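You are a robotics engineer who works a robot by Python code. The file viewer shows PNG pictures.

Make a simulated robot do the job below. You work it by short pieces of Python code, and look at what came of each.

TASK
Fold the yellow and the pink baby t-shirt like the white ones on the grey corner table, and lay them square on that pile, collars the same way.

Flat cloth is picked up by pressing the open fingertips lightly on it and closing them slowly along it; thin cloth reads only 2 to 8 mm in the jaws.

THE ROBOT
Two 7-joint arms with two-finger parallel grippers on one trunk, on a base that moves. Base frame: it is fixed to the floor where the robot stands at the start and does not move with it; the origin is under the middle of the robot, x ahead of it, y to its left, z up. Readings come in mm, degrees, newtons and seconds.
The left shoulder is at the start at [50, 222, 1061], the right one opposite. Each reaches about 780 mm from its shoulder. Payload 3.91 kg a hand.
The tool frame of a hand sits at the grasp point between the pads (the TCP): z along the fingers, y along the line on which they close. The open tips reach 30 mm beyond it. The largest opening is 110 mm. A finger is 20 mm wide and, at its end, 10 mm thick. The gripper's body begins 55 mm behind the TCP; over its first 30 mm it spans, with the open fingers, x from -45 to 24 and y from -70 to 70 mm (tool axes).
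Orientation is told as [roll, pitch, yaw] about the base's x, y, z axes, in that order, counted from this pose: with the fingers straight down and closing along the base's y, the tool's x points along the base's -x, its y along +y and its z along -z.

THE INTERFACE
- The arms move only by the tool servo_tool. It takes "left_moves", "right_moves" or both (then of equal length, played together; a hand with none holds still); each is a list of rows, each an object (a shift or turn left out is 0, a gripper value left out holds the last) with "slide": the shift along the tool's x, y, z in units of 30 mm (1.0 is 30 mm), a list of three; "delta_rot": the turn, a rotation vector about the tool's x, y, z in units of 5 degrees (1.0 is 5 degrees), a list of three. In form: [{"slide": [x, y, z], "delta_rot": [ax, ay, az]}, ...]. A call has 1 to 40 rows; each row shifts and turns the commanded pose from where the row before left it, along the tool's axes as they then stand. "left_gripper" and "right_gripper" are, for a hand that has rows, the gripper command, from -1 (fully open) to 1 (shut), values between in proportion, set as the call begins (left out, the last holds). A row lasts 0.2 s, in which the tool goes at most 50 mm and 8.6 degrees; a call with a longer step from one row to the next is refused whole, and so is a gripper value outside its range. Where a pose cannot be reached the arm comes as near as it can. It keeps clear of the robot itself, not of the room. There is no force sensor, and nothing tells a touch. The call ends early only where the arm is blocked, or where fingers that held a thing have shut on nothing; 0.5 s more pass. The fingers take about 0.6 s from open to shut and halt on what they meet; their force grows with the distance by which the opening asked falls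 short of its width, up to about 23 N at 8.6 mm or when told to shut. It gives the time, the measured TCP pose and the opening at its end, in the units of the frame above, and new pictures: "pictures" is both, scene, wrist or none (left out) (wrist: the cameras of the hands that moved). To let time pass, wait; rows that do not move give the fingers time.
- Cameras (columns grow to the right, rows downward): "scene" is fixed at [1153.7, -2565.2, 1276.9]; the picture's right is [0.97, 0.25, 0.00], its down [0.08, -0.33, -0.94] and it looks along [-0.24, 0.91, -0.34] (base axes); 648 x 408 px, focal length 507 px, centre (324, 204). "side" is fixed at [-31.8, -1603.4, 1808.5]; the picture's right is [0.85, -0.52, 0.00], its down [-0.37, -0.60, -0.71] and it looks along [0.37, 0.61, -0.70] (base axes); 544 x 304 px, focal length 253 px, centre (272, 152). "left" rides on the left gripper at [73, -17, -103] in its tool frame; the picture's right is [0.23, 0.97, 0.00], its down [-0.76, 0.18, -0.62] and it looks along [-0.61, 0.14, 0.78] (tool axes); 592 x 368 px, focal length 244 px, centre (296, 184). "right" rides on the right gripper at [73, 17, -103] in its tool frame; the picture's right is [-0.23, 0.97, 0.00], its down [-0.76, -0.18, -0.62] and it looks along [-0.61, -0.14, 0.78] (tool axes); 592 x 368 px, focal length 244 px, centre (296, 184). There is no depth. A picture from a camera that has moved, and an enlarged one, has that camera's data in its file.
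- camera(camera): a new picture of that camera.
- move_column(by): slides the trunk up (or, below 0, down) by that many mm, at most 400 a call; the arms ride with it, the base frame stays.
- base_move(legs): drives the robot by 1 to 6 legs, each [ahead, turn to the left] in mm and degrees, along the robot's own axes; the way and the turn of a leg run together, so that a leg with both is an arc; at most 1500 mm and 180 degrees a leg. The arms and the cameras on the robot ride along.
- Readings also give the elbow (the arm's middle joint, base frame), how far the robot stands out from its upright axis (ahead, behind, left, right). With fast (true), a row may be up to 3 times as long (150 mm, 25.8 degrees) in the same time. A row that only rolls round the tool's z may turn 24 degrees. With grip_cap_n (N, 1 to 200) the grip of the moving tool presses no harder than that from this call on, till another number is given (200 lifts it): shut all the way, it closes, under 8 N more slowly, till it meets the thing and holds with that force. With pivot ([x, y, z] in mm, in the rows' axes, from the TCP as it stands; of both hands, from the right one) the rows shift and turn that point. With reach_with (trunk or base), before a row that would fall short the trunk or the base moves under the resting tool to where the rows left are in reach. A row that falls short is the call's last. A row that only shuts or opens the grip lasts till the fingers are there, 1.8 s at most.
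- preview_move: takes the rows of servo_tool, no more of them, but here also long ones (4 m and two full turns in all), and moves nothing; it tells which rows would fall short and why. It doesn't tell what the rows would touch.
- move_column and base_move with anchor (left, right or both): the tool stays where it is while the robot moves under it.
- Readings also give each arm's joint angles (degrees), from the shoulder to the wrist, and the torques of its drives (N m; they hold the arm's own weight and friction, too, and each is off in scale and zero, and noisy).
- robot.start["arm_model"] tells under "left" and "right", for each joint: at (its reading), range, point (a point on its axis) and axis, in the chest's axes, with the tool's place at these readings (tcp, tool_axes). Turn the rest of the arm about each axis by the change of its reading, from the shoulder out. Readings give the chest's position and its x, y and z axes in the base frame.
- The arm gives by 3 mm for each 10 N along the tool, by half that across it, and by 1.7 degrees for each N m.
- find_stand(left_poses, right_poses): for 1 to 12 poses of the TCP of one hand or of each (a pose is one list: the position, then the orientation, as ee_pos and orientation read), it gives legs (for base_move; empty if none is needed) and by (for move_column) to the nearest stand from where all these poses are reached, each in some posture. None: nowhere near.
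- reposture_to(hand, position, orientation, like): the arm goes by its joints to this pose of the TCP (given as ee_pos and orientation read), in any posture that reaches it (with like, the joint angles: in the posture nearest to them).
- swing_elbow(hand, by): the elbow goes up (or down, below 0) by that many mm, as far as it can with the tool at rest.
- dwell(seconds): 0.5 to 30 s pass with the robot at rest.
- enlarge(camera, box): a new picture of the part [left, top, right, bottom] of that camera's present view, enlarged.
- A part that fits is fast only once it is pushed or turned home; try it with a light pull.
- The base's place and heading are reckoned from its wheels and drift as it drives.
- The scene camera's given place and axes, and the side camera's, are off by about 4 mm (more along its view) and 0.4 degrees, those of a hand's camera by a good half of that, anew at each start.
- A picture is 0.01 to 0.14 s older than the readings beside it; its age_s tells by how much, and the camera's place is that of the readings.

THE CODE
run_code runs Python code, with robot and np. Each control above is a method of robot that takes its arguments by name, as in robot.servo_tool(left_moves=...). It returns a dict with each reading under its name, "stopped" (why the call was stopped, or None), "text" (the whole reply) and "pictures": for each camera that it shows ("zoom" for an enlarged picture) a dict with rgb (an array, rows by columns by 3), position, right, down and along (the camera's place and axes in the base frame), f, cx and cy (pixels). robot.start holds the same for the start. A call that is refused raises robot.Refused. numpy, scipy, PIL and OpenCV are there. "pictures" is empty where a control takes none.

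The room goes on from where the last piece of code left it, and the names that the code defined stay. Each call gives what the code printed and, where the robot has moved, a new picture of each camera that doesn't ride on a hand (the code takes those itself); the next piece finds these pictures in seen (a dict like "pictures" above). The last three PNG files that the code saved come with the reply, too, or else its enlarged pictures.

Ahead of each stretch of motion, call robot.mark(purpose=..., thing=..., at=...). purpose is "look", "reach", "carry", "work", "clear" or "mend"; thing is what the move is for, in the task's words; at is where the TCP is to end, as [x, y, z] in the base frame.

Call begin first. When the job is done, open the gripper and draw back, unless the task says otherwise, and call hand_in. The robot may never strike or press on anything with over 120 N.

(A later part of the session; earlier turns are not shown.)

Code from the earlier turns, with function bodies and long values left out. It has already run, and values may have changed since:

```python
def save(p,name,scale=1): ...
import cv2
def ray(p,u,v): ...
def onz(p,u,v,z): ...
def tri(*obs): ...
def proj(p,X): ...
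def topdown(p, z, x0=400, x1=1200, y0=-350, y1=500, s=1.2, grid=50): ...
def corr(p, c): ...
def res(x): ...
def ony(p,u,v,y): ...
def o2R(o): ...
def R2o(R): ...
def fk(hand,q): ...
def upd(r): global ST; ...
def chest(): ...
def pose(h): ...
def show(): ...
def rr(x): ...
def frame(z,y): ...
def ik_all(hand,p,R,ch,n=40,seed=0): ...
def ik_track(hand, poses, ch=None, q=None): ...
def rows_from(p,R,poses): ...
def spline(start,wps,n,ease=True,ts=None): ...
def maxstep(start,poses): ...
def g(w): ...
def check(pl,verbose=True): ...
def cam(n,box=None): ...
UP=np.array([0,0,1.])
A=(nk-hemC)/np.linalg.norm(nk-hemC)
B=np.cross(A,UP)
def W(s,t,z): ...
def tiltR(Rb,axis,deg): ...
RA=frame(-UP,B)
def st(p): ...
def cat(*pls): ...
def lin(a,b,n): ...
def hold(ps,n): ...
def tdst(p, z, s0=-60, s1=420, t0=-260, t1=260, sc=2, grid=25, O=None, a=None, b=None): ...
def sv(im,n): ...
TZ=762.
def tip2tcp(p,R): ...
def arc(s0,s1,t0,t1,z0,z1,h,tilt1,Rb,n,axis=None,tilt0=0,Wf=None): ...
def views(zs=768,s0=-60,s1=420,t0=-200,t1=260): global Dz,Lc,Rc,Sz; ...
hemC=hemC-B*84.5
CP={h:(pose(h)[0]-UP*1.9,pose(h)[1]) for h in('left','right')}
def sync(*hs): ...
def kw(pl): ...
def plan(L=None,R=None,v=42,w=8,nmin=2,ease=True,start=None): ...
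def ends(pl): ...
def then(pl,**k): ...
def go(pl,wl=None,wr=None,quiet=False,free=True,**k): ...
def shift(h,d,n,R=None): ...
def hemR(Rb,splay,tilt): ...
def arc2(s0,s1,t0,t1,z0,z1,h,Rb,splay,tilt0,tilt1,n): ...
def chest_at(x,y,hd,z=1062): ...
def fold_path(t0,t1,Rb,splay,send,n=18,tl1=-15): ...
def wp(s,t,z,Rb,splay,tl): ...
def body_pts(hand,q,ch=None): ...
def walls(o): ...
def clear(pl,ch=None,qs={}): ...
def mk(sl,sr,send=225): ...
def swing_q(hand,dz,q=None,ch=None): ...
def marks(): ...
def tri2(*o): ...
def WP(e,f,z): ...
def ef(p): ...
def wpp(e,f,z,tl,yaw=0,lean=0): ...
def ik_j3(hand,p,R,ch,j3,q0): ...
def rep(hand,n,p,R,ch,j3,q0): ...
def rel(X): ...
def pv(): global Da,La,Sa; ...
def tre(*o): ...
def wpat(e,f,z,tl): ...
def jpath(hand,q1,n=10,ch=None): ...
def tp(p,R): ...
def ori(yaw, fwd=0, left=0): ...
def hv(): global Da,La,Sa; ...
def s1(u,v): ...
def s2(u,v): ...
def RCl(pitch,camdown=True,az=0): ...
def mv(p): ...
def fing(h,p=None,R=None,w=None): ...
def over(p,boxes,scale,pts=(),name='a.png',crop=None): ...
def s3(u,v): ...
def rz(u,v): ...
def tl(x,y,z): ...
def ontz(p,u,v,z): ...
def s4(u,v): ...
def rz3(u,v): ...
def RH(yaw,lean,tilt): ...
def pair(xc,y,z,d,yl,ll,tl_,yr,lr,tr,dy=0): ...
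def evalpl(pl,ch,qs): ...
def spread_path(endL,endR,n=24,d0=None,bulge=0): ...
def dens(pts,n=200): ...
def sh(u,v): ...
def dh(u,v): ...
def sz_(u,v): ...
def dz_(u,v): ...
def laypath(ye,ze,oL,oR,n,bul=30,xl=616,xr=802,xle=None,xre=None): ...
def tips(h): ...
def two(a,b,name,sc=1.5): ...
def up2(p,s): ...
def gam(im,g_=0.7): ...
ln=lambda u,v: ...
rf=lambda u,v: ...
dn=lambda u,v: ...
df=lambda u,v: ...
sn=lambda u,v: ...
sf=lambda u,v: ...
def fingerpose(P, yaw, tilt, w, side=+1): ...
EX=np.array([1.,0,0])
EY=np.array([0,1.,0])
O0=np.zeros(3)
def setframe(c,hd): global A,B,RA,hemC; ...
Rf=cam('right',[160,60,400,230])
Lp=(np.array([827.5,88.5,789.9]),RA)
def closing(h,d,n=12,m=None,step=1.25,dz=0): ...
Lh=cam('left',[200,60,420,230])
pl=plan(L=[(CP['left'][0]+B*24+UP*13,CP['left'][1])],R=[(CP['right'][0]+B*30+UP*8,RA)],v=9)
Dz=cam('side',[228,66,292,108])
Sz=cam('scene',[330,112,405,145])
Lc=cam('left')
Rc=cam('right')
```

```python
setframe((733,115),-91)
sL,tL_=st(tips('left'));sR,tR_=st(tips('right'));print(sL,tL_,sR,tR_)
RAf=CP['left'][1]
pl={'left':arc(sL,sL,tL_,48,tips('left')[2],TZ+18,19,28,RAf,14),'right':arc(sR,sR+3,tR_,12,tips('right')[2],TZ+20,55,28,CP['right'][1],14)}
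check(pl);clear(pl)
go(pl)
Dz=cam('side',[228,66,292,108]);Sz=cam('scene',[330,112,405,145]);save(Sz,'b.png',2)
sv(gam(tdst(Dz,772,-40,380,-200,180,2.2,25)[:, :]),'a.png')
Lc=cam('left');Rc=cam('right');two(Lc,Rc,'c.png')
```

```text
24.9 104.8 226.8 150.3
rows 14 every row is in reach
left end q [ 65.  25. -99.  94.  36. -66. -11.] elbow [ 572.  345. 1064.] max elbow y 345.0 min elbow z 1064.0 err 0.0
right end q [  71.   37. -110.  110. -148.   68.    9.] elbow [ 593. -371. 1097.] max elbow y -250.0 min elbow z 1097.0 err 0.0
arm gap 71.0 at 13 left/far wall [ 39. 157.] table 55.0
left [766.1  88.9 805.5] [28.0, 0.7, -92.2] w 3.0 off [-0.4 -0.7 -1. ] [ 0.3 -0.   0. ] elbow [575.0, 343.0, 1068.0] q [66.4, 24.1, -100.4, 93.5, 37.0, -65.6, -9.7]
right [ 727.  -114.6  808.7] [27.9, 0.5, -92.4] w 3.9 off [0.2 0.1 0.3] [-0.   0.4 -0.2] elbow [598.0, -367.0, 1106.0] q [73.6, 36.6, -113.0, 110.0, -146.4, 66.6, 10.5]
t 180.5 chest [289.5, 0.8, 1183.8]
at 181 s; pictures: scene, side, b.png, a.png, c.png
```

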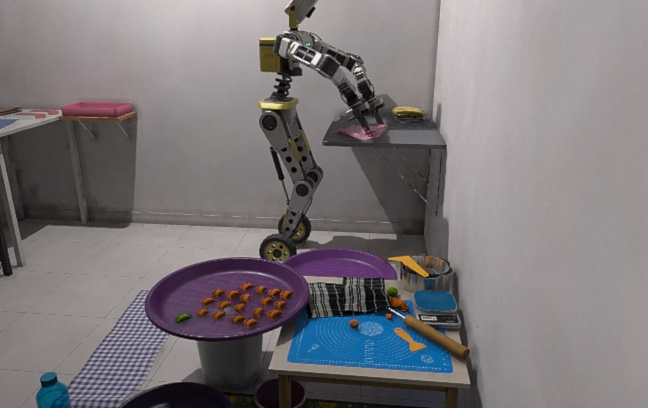

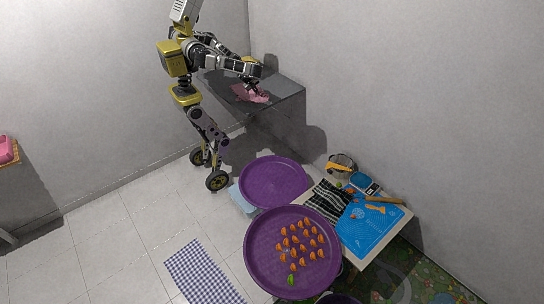

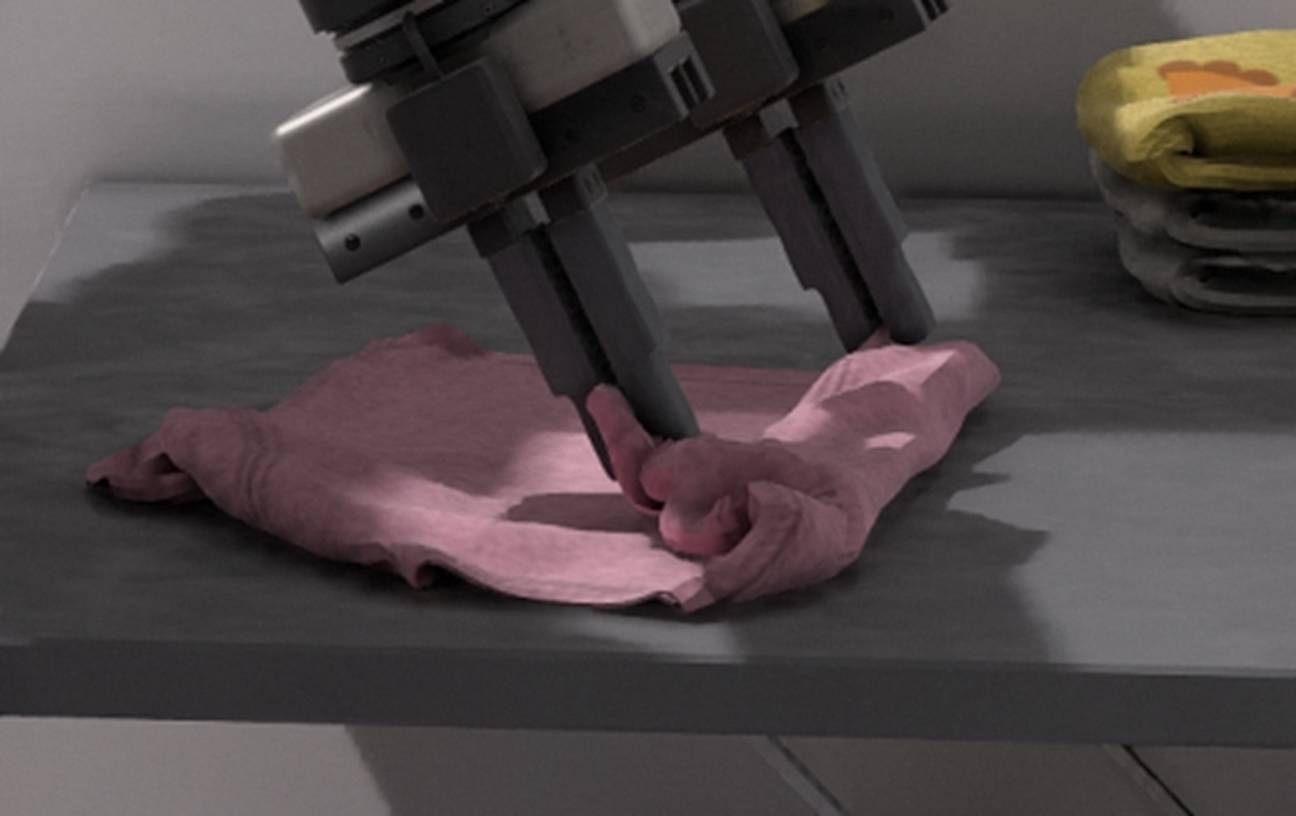

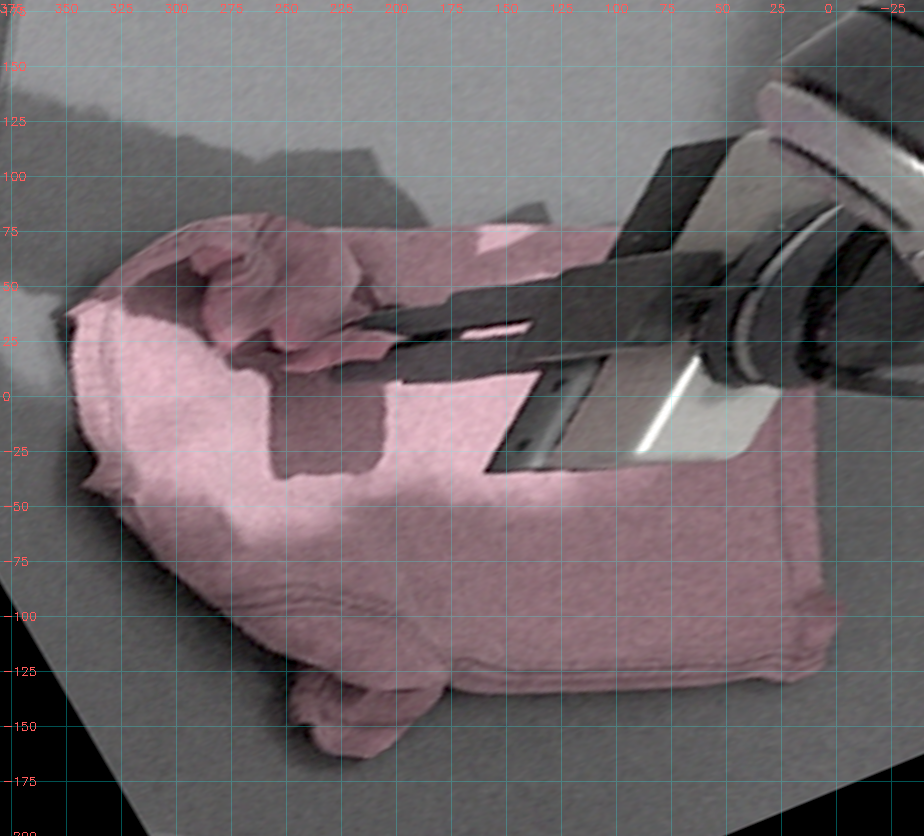

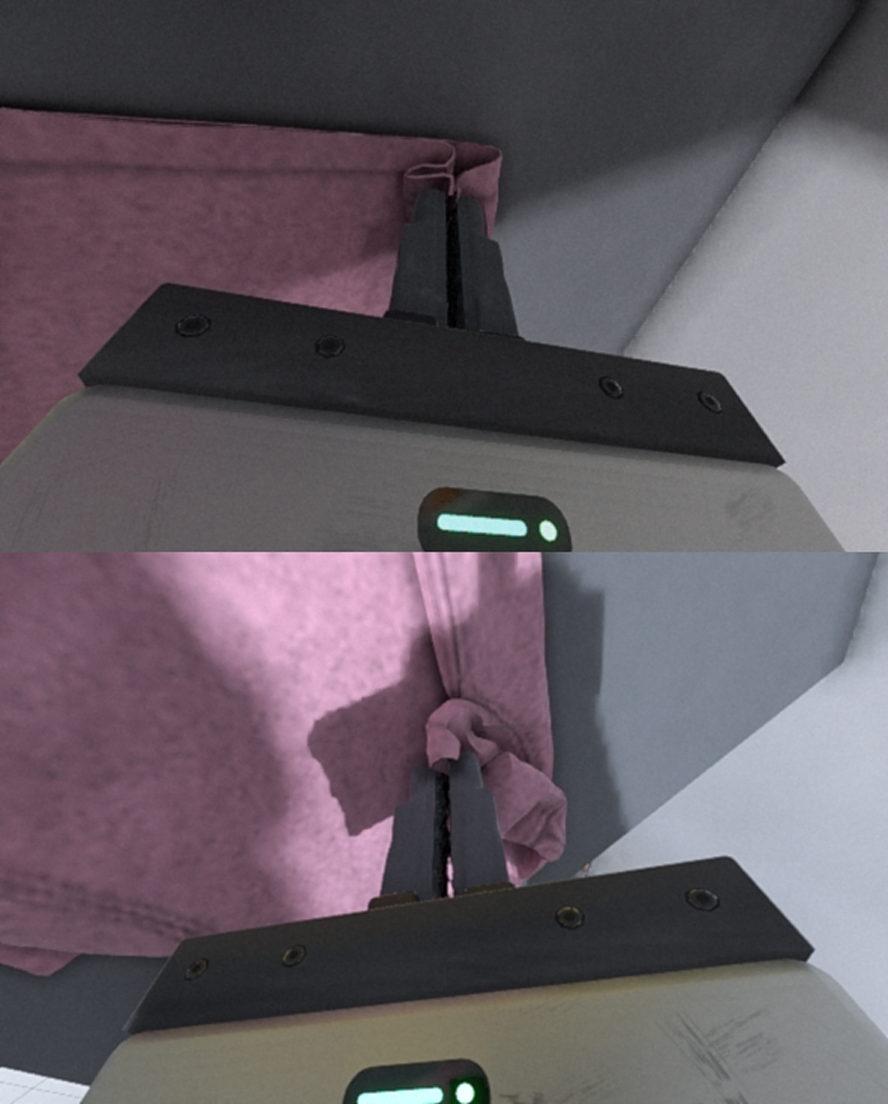

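```python
Df=cam('side',[250,86,274,106]);Sf=cam('scene',[358,120,386,142]);Rf=cam('right',[240,60,420,240]);Lh=cam('left',[240,70,360,170])
sv(gam(up2(Df,2)),'a.png');sv(gam(up2(Sf,2)),'b.png');sv(gam(np.hstack([up2(Rf,1.5),up2(Lh,1.5)])),'c.png')
```

```text
at 181 s; pictures: a.png, b.png, c.png
```

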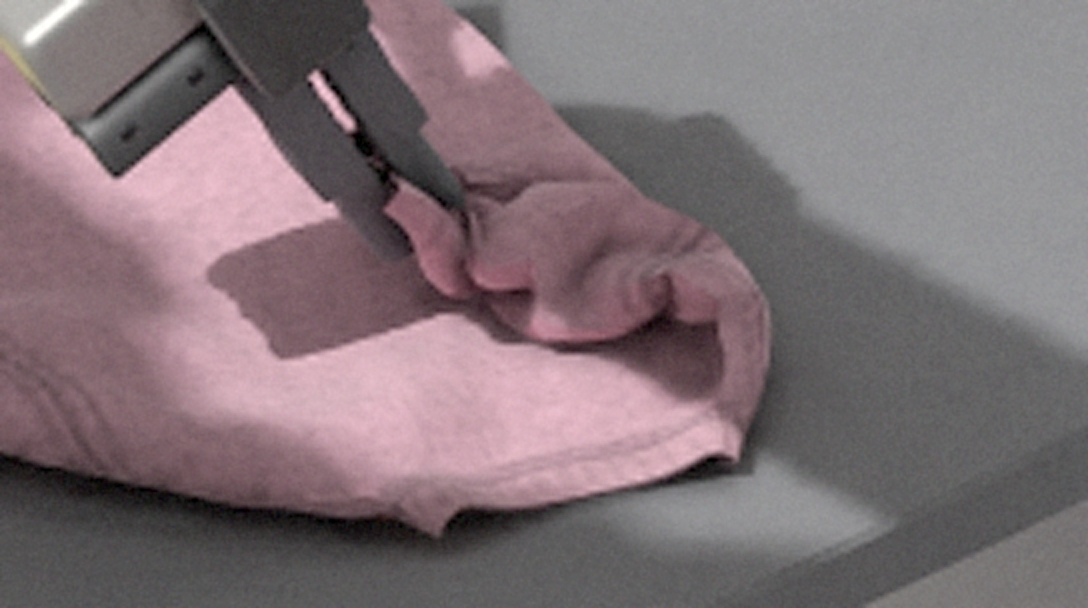

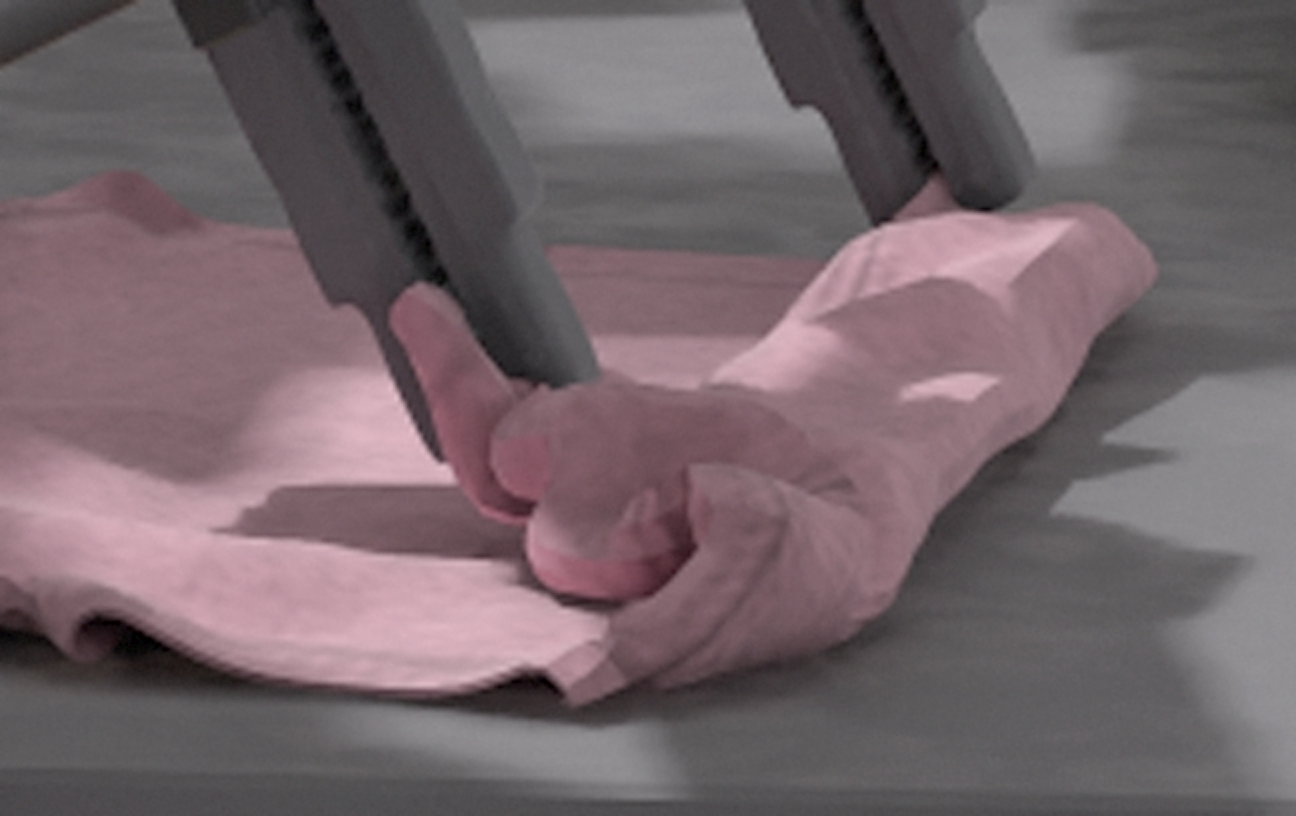

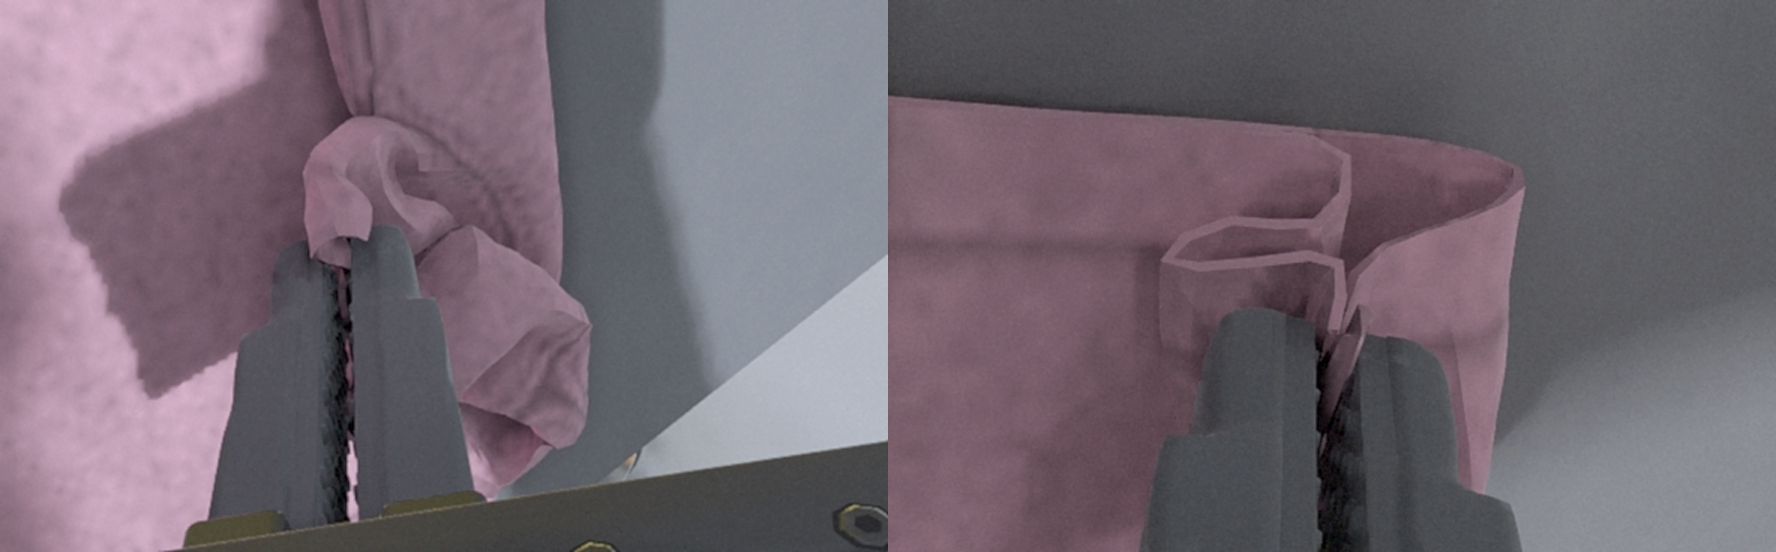

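```python
lh=lambda u,v:(Lh,(u-888)/1.5,v/1.5);rf=lambda u,v:(Rf,u/1.5,v/1.5);df=lambda u,v:(Df,u/2,v/2);sf=lambda u,v:(Sf,u/2,v/2)
def stz(X): return np.r_[st(X),round(float(X[2]),1)]
X,e=tri(lh(1523,182),sf(1157,268));print('hem outer',stz(X),e)
for z in(768,774): print(z,'hem outer',stz(onz(*lh(1523,182),z)),'inner',stz(onz(*lh(1348,160),z)),stz(onz(*lh(1163,262),z)),'mid',stz(onz(*rf(546,20),z)),stz(onz(*rf(562,230),z)),'armpit',stz(onz(*rf(368,115),z+5)))
for k,o in[('shoulder top',(df(672,268),sf(692,466))),('seam',(df(722,240),sf(850,485),rf(590,325))),('lump',(df(535,330),sf(530,550))),('colF',(df(738,460),sf(572,704))),('colN',(df(440,537),sf(80,660)))]:
    X,e=tri(*o);print(k,stz(X),e)
```

```text
hem outer [  4.8  77.3 768.7] [0.5, 0.5]
768 hem outer [  5.   78.6 768. ] inner [  2.8  53.8 768. ] [ 14.2  33.7 768. ] mid [207.3  79.4 768. ] [259.4  79.1 768. ] armpit [208.2  30.4 773. ]
774 hem outer [  2.5  73.4 774. ] inner [4.00e-01 4.98e+01 7.74e+02] [ 11.3  30.7 774. ] mid [205.1  74.6 774. ] [255.   74.3 774. ] armpit [205.9  27.6 779. ]
shoulder top [294.2  50.7 790.4] [0.4, 0.4]
seam [279.1  72.6 784.5] [1.0, 1.1, 0.7]
lump [274.8  22.7 771.8] [0.1, 0.1]
colF [340.4  42.3 763.8] [0.8, 0.8]
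colN [331.2 -34.3 763.3] [0.0, 0.0]
at 181 s; pictures: none, as the robot has not moved
```

```python
def sp(s,t,z,tilt,Rb=None,yaw=0):
    R=tiltR(tiltR(RA if Rb is None else Rb,A,tilt),UP,yaw);return tp(W(s,t,z),R)
pl=plan(L=[sp(25,39,781,31)],R=[sp(241,-1,783,31,yaw=-12)],v=7);check(pl);clear(pl)
go(pl)
Df=cam('side',[250,86,274,106]);Sf=cam('scene',[358,120,386,142]);Rf=cam('right',[240,60,420,240]);Lh=cam('left',[240,70,360,170])
sv(gam(up2(Df,2)),'a.png');sv(gam(up2(Sf,2)),'b.png');sv(gam(np.hstack([up2(Rf,1.5),up2(Lh,1.5)])),'c.png')
```

```text
rows 3 every row is in reach
left end q [  65.   25. -101.   97.   31.  -67.   -5.] elbow [ 570.  350. 1064.] max elbow y 350.0 min elbow z 1064.0 err 0.0
right end q [  71.   35. -112.  112. -150.   77.   22.] elbow [ 597. -362. 1093.] max elbow y -362.0 min elbow z 1093.0 err 0.0
arm gap 69.0 at 0 left/far wall [ 35. 279.] table 51.0
left [756.9  89.9 807.1] [31.1, 0.1, -91.0] w 3.0 off [0.8 0.3 0.4] [ 0.1 -0.1 -0. ] elbow [570.0, 350.0, 1064.0] q [65.1, 25.5, -100.8, 97.3, 31.1, -67.0, -4.7]
right [ 713.2 -121.6  808.9] [31.6, -0.2, -102.9] w 3.9 off [0.5 0.9 0.2] [-0.3 -0.5  0.1] elbow [597.0, -361.0, 1091.0] q [70.3, 35.1, -111.9, 112.2, -151.2, 77.1, 22.4]
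t 181.5 chest [289.4, 0.7, 1183.8]
at 182 s; pictures: scene, side, a.png, b.png, c.png
```

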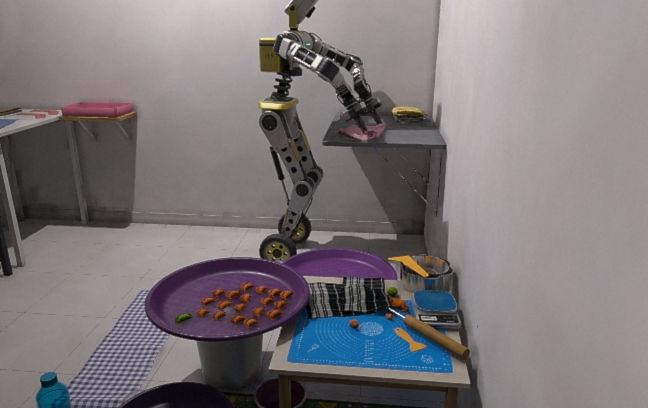

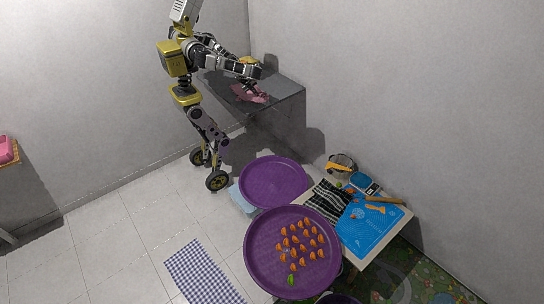

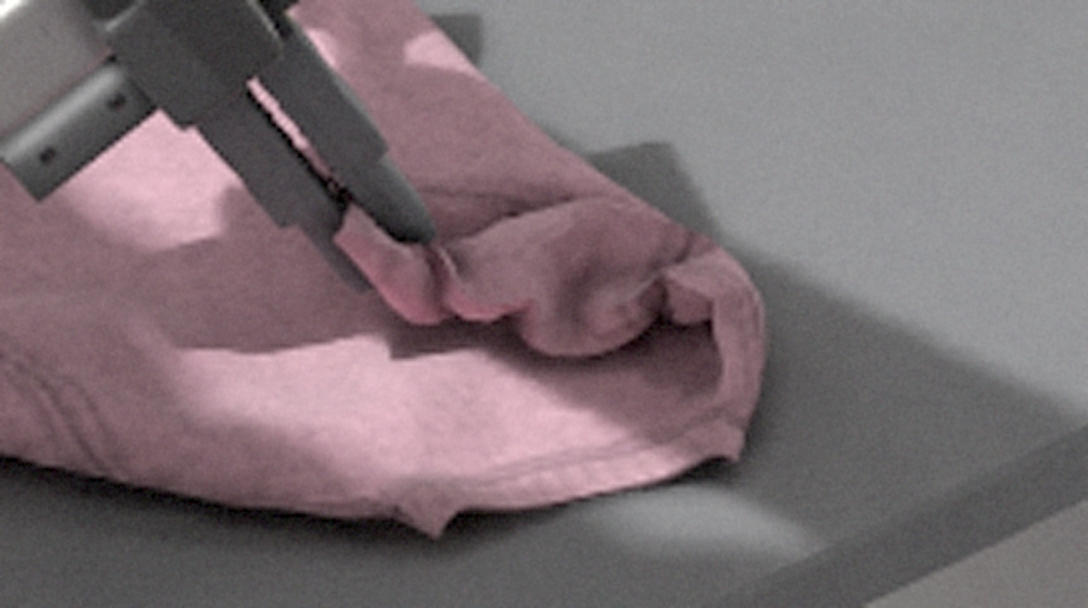

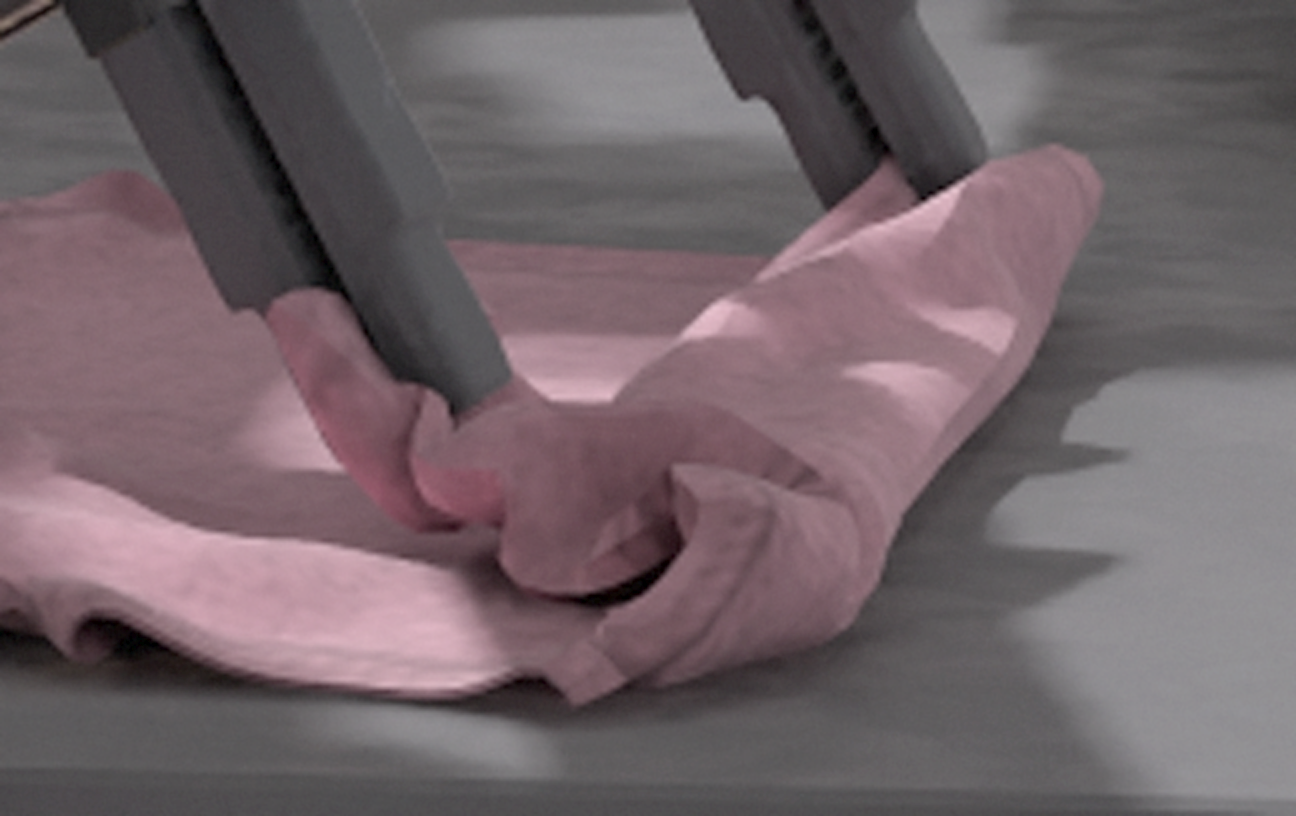

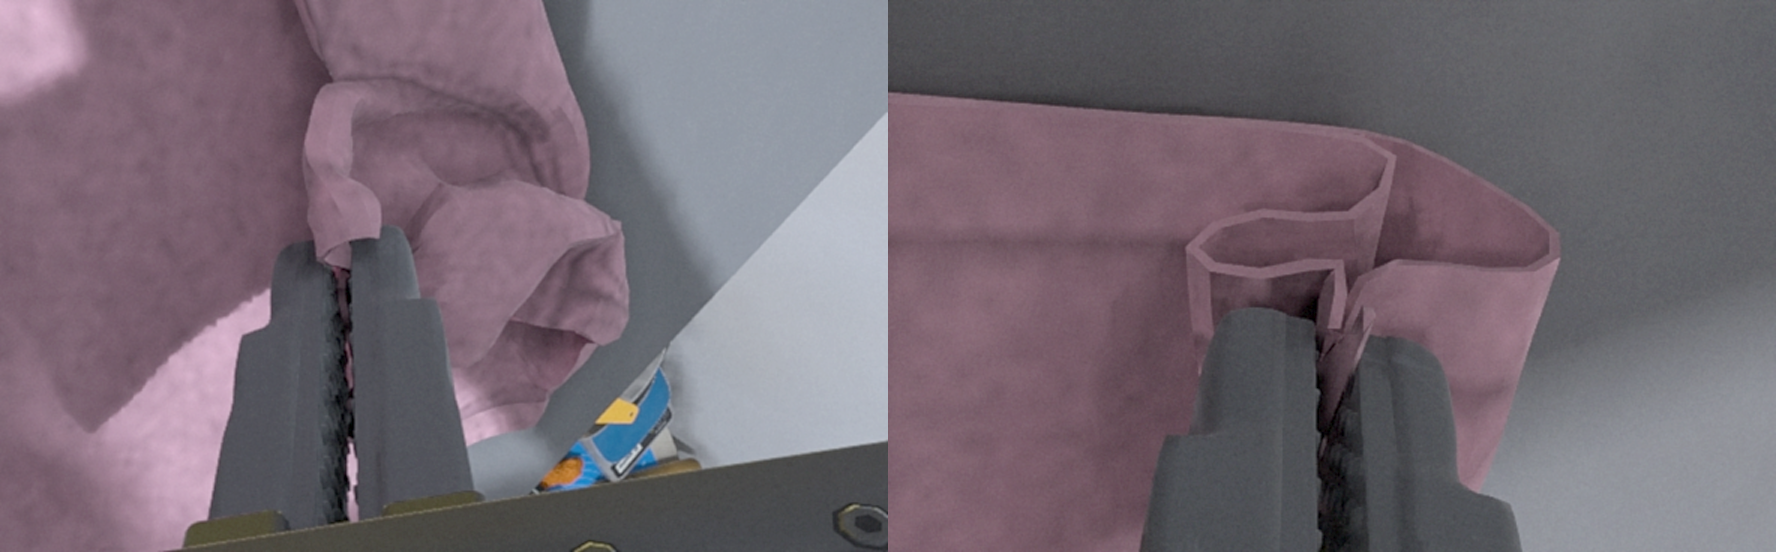

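```python
robot.mark(purpose='clear',thing='far flap of the pink t-shirt',at=W(240,-50,850).round().tolist())
# poses by the inner tip corner of the outer finger (A)
def spA(s,t,z,tilt,w,yaw=0,sg=1):
    R=tiltR(tiltR(RA,A,tilt*sg),UP,yaw);return tp(W(s,t,z)-sg*R[:,1]*w/2,R)
w=30
L=[spA(25,39,786,25,w),spA(25,32,786,19,w),spA(25,22,786,13,w),spA(25,12,789,8,w),spA(25,4,798,4,w),spA(25,-2,812,2,w)]
R=[spA(241,-1,789,25,w,-12),spA(241,-8,789,19,w,-11),spA(241,-18,789,13,w,-9),spA(241,-28,792,8,w,-7),spA(241,-36,801,4,w,-4),spA(241,-42,815,2,w,-2)]
pl={'left':L,'right':R};print([maxstep(CP[h],pl[h]) for h in pl]);check(pl);clear(pl)
go(pl,wl=w,wr=w,grip_cap_n=200)
Dz=cam('side',[228,66,292,108]);Sz=cam('scene',[330,112,405,145]);save(Sz,'b.png',2)
sv(gam(tdst(Dz,772,-40,380,-200,180,2.2,25)),'a.png')
Lc=cam('left');Rc=cam('right');two(Lc,Rc,'c.png')
```

```text
[(np.float64(15.4053682242259), np.float64(6.100818842789563)), (np.float64(15.428544283852544), np.float64(6.6039570353081185))]
rows 6 every row is in reach
left end q [ 70.  24. -93.  93.  69. -79. -23.] elbow [ 583.  344. 1088.] max elbow y 350.0 min elbow z 1068.0 err 0.0
right end q [  77.   41. -105.  112. -111.   72.   -8.] elbow [ 591. -387. 1127.] max elbow y -366.0 min elbow z 1096.0 err 0.0
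arm gap 69.0 at 0 left/far wall [ 35. 285.] table 59.0
left [713.6  91.1 842.1] [1.8, -0.3, -91.1] w 29.9 off [-0.9  0.8  0.6] [-0.3  0.2 -0.1] elbow [584.0, 346.0, 1094.0] q [71.4, 24.6, -94.7, 93.3, 70.5, -77.9, -22.8]
right [ 670.8 -125.4  844.6] [1.7, 0.1, -93.0] w 29.9 off [ 0.  -1.   0.1] [0.1 0.3 0. ] elbow [592.0, -387.0, 1131.0] q [78.3, 41.4, -106.2, 112.3, -109.7, 71.4, -8.2]
t 183.6 chest [289.5, 0.8, 1184.2]
at 184 s; pictures: scene, side, b.png, a.png, c.png
```

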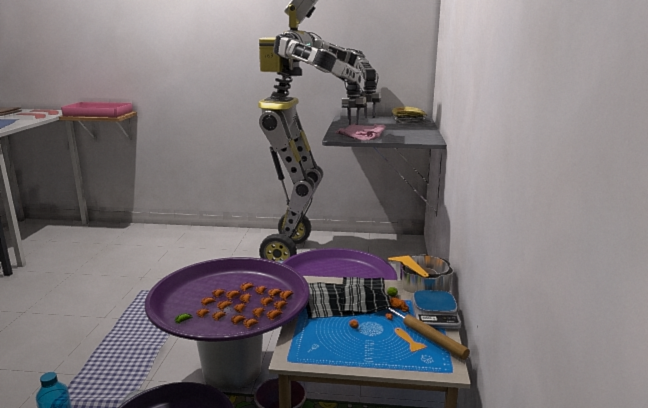

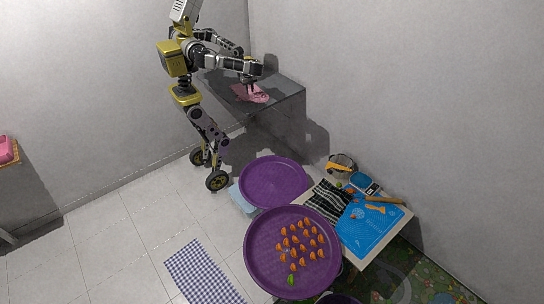

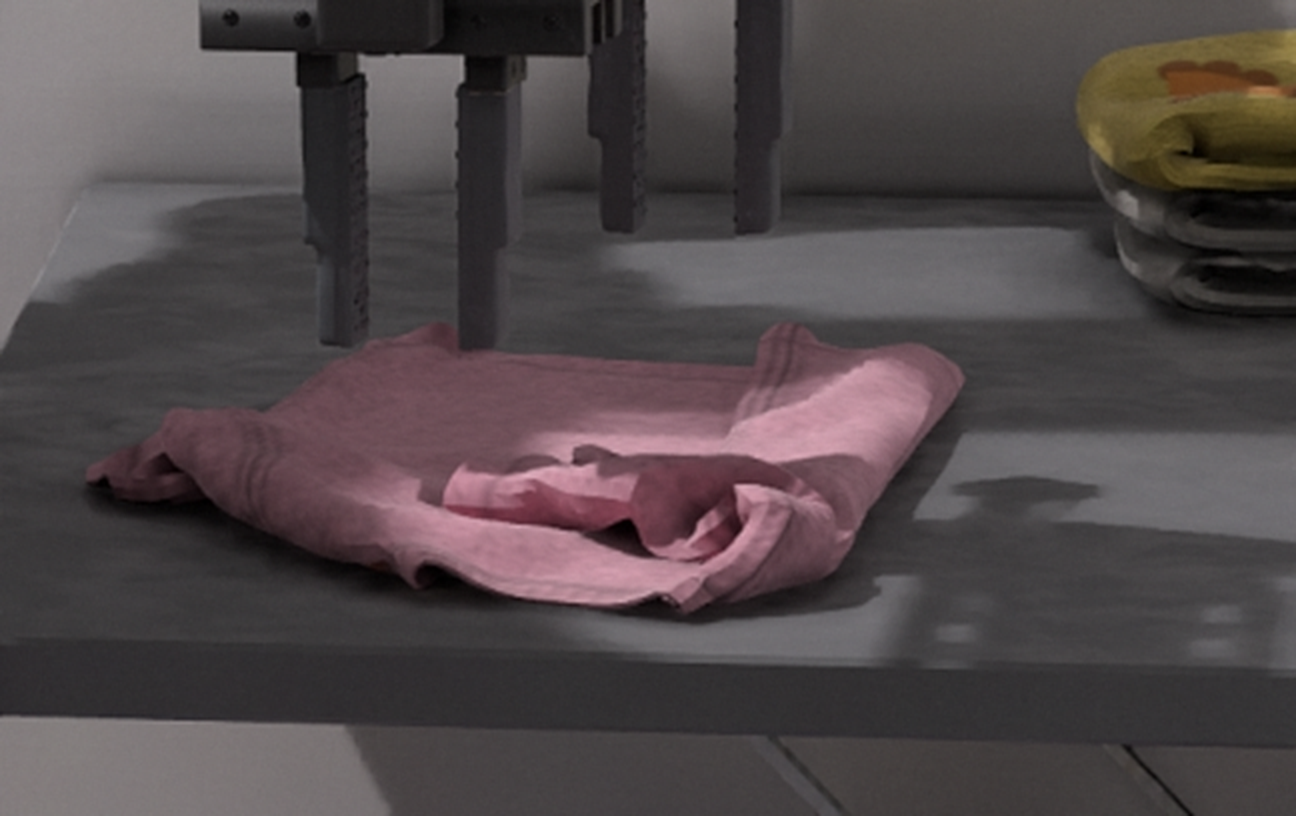

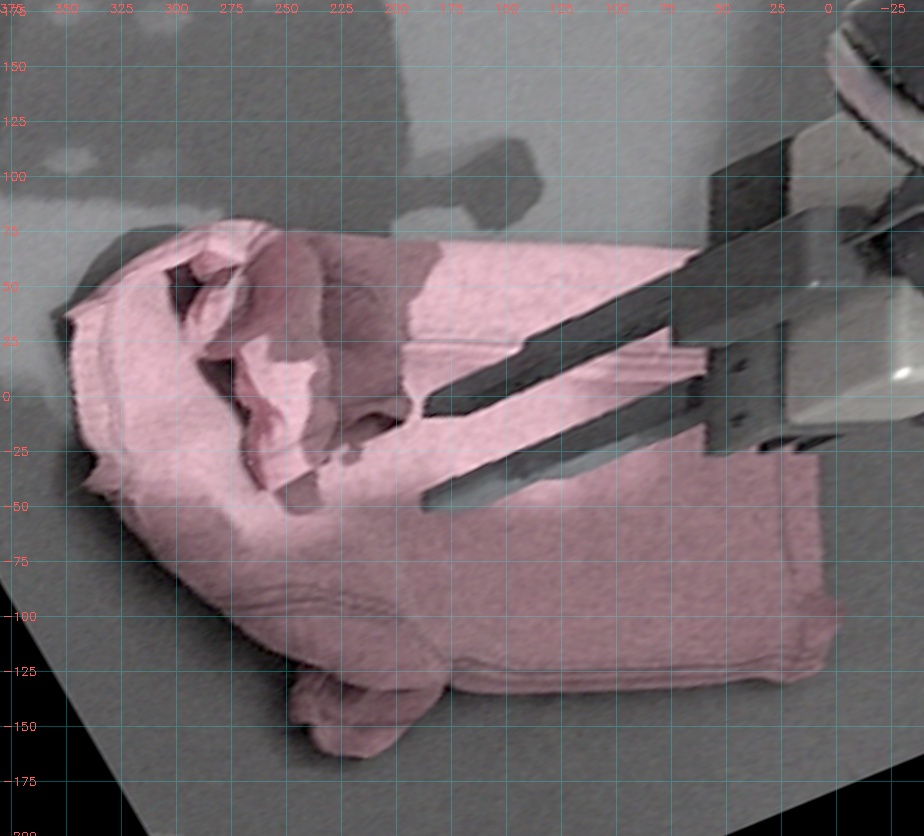

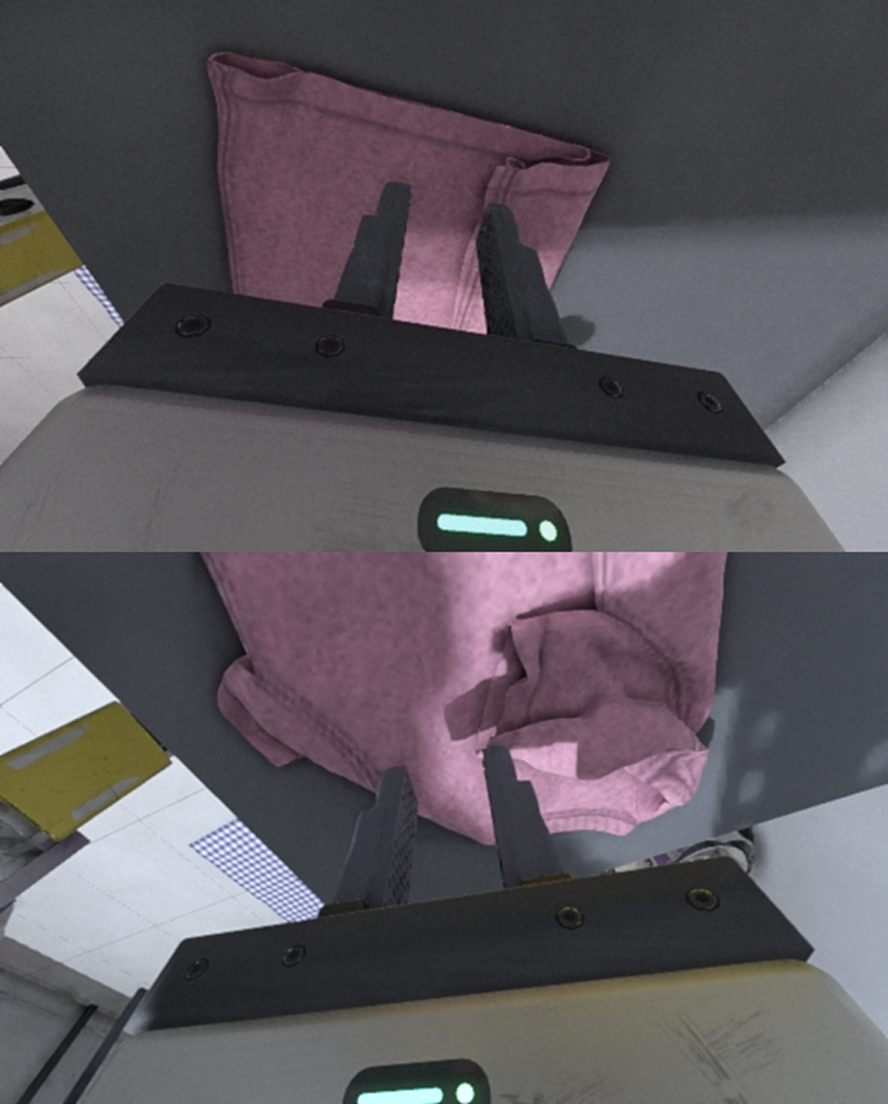

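```python
Rn=cam('right',[120,30,260,170]);Rf=cam('right',[290,20,490,200]);Lh=cam('left',[120,20,420,200])
Dn=cam('side',[232,88,256,106]);Sn=cam('scene',[332,122,360,142])
sv(gam(np.hstack([up2(Rn,1.5),up2(Rf,1.5)])),'a.png');sv(gam(np.hstack([up2(Dn,1.5),cv2.resize(up2(Sn,1.25),(724,456))])),'b.png')
sv(gam(tdst(Lh,770,-20,200,-160,100,4,20)),'c.png')
```

```text
at 184 s; pictures: a.png, b.png, c.png
```

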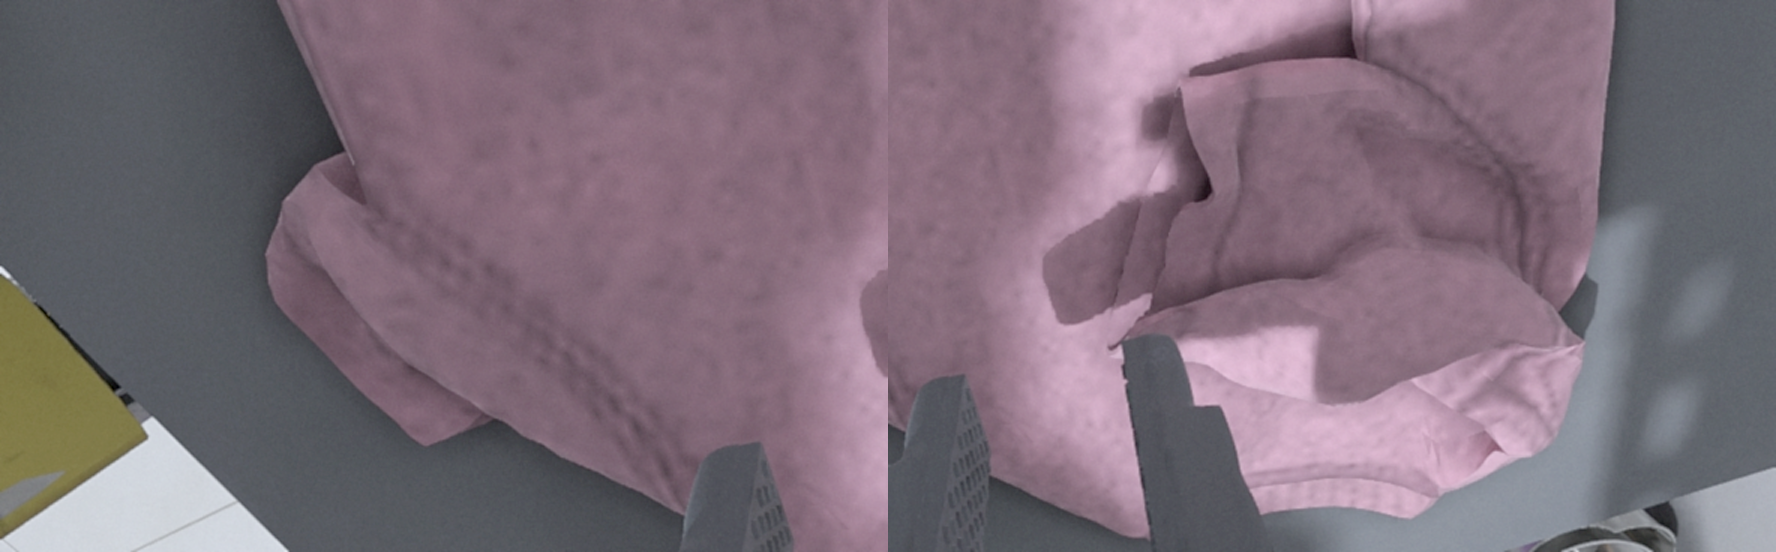

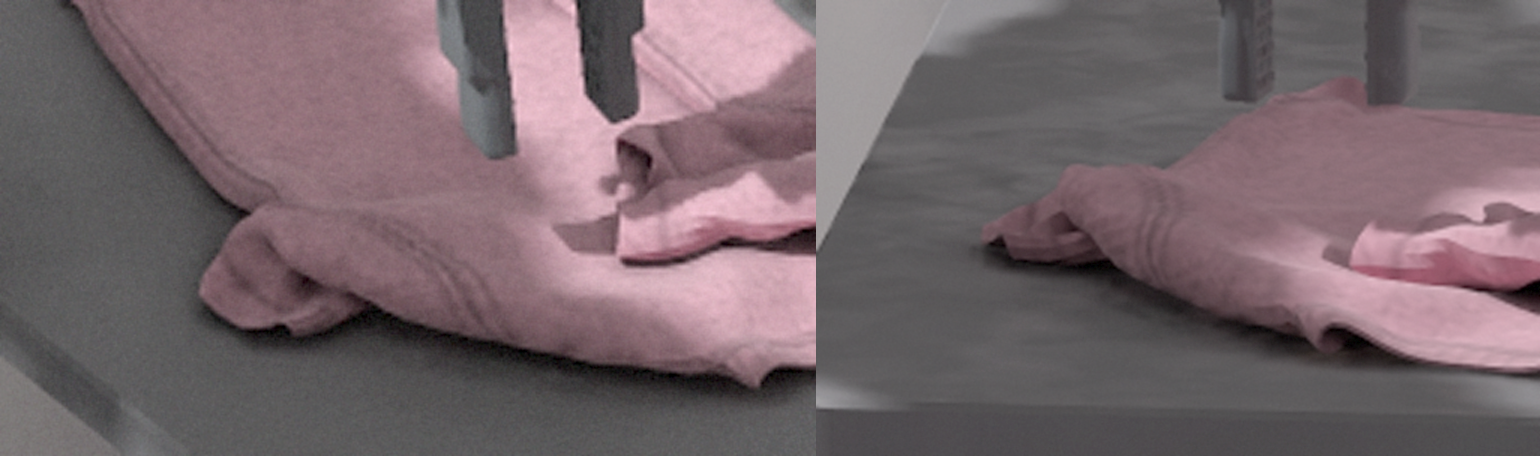

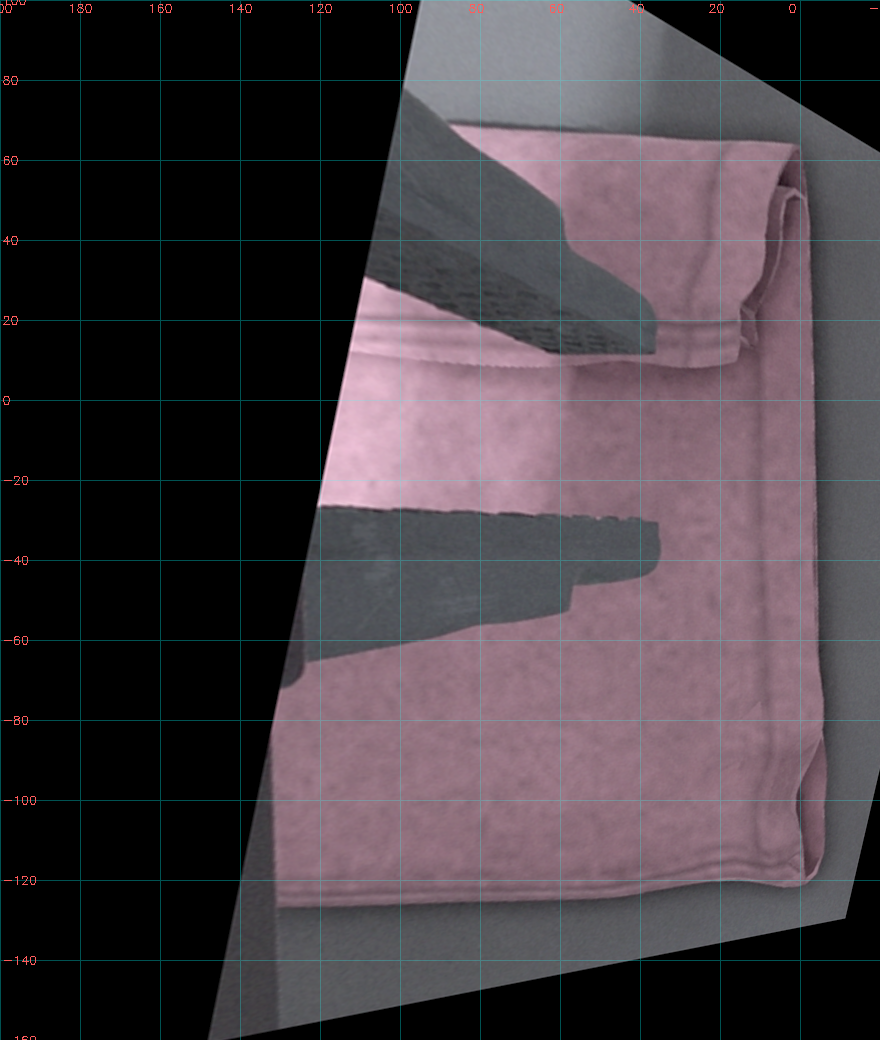

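```python
rn=lambda u,v:(Rn,u/1.5,v/1.5);dn=lambda u,v:(Dn,u/1.5,v/1.5);sn=lambda u,v:(Sn,(u-816)/1.117,v/1.117)
for k,o in[('c2',(rn(428,445),dn(298,336),sn(1013,262))),('c1',(rn(270,280),dn(199,292),sn(982,240))),('under',(rn(490,417),dn(362,302))),('ridge',(rn(305,225),dn(262,238),sn(1068,195)))]:
    X,e=tri(*o);print(k,stz(X),X,e)
for uv in[(340,295),(400,365),(490,417)]: print([stz(onz(*rn(*uv),z)) for z in(768,774,780)])
sv(gam(np.hstack([tdst(Rn,767,170,320,-190,-80,4,10),tdst(Dn,767,170,320,-190,-80,4,10)])),'a.png')
```

```text
c2 [ 239.9 -145.5  765.7] [ 583.3 -122.3  765.7] [3.4, 1.1, 3.3]
c1 [ 201.9 -161.1  763.3] [568.4 -84.1 763.3] [0.5, 2.6, 2.5]
under [ 237.7 -126.4  772.6] [ 602.5 -120.5  772.6] [4.3, 4.3]
ridge [ 195.  -138.6  774.9] [591.  -77.6 774.9] [3.2, 3.0, 1.1]
[array([ 207.5, -147.4,  768. ]), array([ 206.2, -143.8,  774. ]), array([ 205. , -140.3,  780. ])]
[array([ 222.8, -144.2,  768. ]), array([ 221. , -140.8,  774. ]), array([ 219.2, -137.3,  780. ])]
[array([ 237.7, -132.8,  768. ]), array([ 235.4, -129.8,  774. ]), array([ 233.1, -126.7,  780. ])]
at 184 s; pictures: a.png
```

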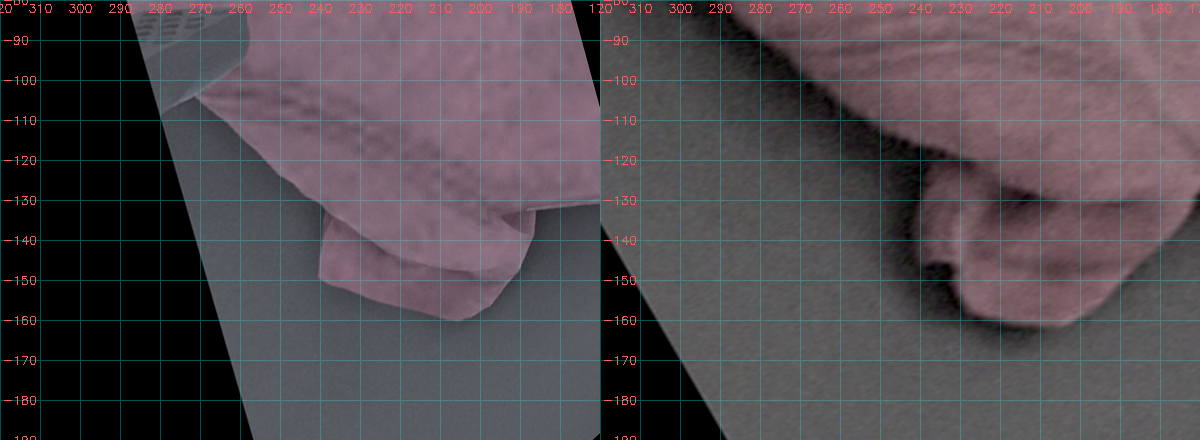

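```python
RRn=o2R([0,0,-76])
Lp=(W(12,-114,789.9),RA);Rp=(W(226,-149,790.5),RRn)
pl=plan(L=[(Lp[0]+UP*36,RA)],R=[(Rp[0]+UP*38,RRn)],v=30);check(pl);clear(pl)
p2=then(pl,L=[Lp],R=[Rp]);clear(p2)
p3=then(p2,L=[sp(14,-50,782,-28)],R=[sp(245,-4,794,-28)]);check(p3);clear(p3)
```

```text
rows 4 every row is in reach
left end q [ 67.  32. -99. 113.  64. -79.  -9.] elbow [ 560.  380. 1080.] max elbow y 380.0 min elbow z 1080.0 err 0.0
right end q [  75.   40. -112.  126. -119.   73.   -8.] elbow [ 592. -380. 1114.] max elbow y -380.0 min elbow z 1114.0 err 0.0
arm gap 79.0 at 2 left/far wall [  3. 308.] table 108.0
arm gap 79.0 at 2 left/far wall [  3. 308.] table 72.0
rows 11 every row is in reach
left end q [ 66.  14. -92.  63.  92. -93. -45.] elbow [ 592.  294. 1065.] max elbow y 380.0 min elbow z 1063.0 err 0.0
right end q [ 73.  24. -99.  62. -78.  89. -48.] elbow [ 624. -304. 1097.] max elbow y -304.0 min elbow z 1095.0 err 0.0
arm gap 77.0 at 6 left/far wall [  3. 243.] table 57.0
at 184 s; pictures: scene, side
```

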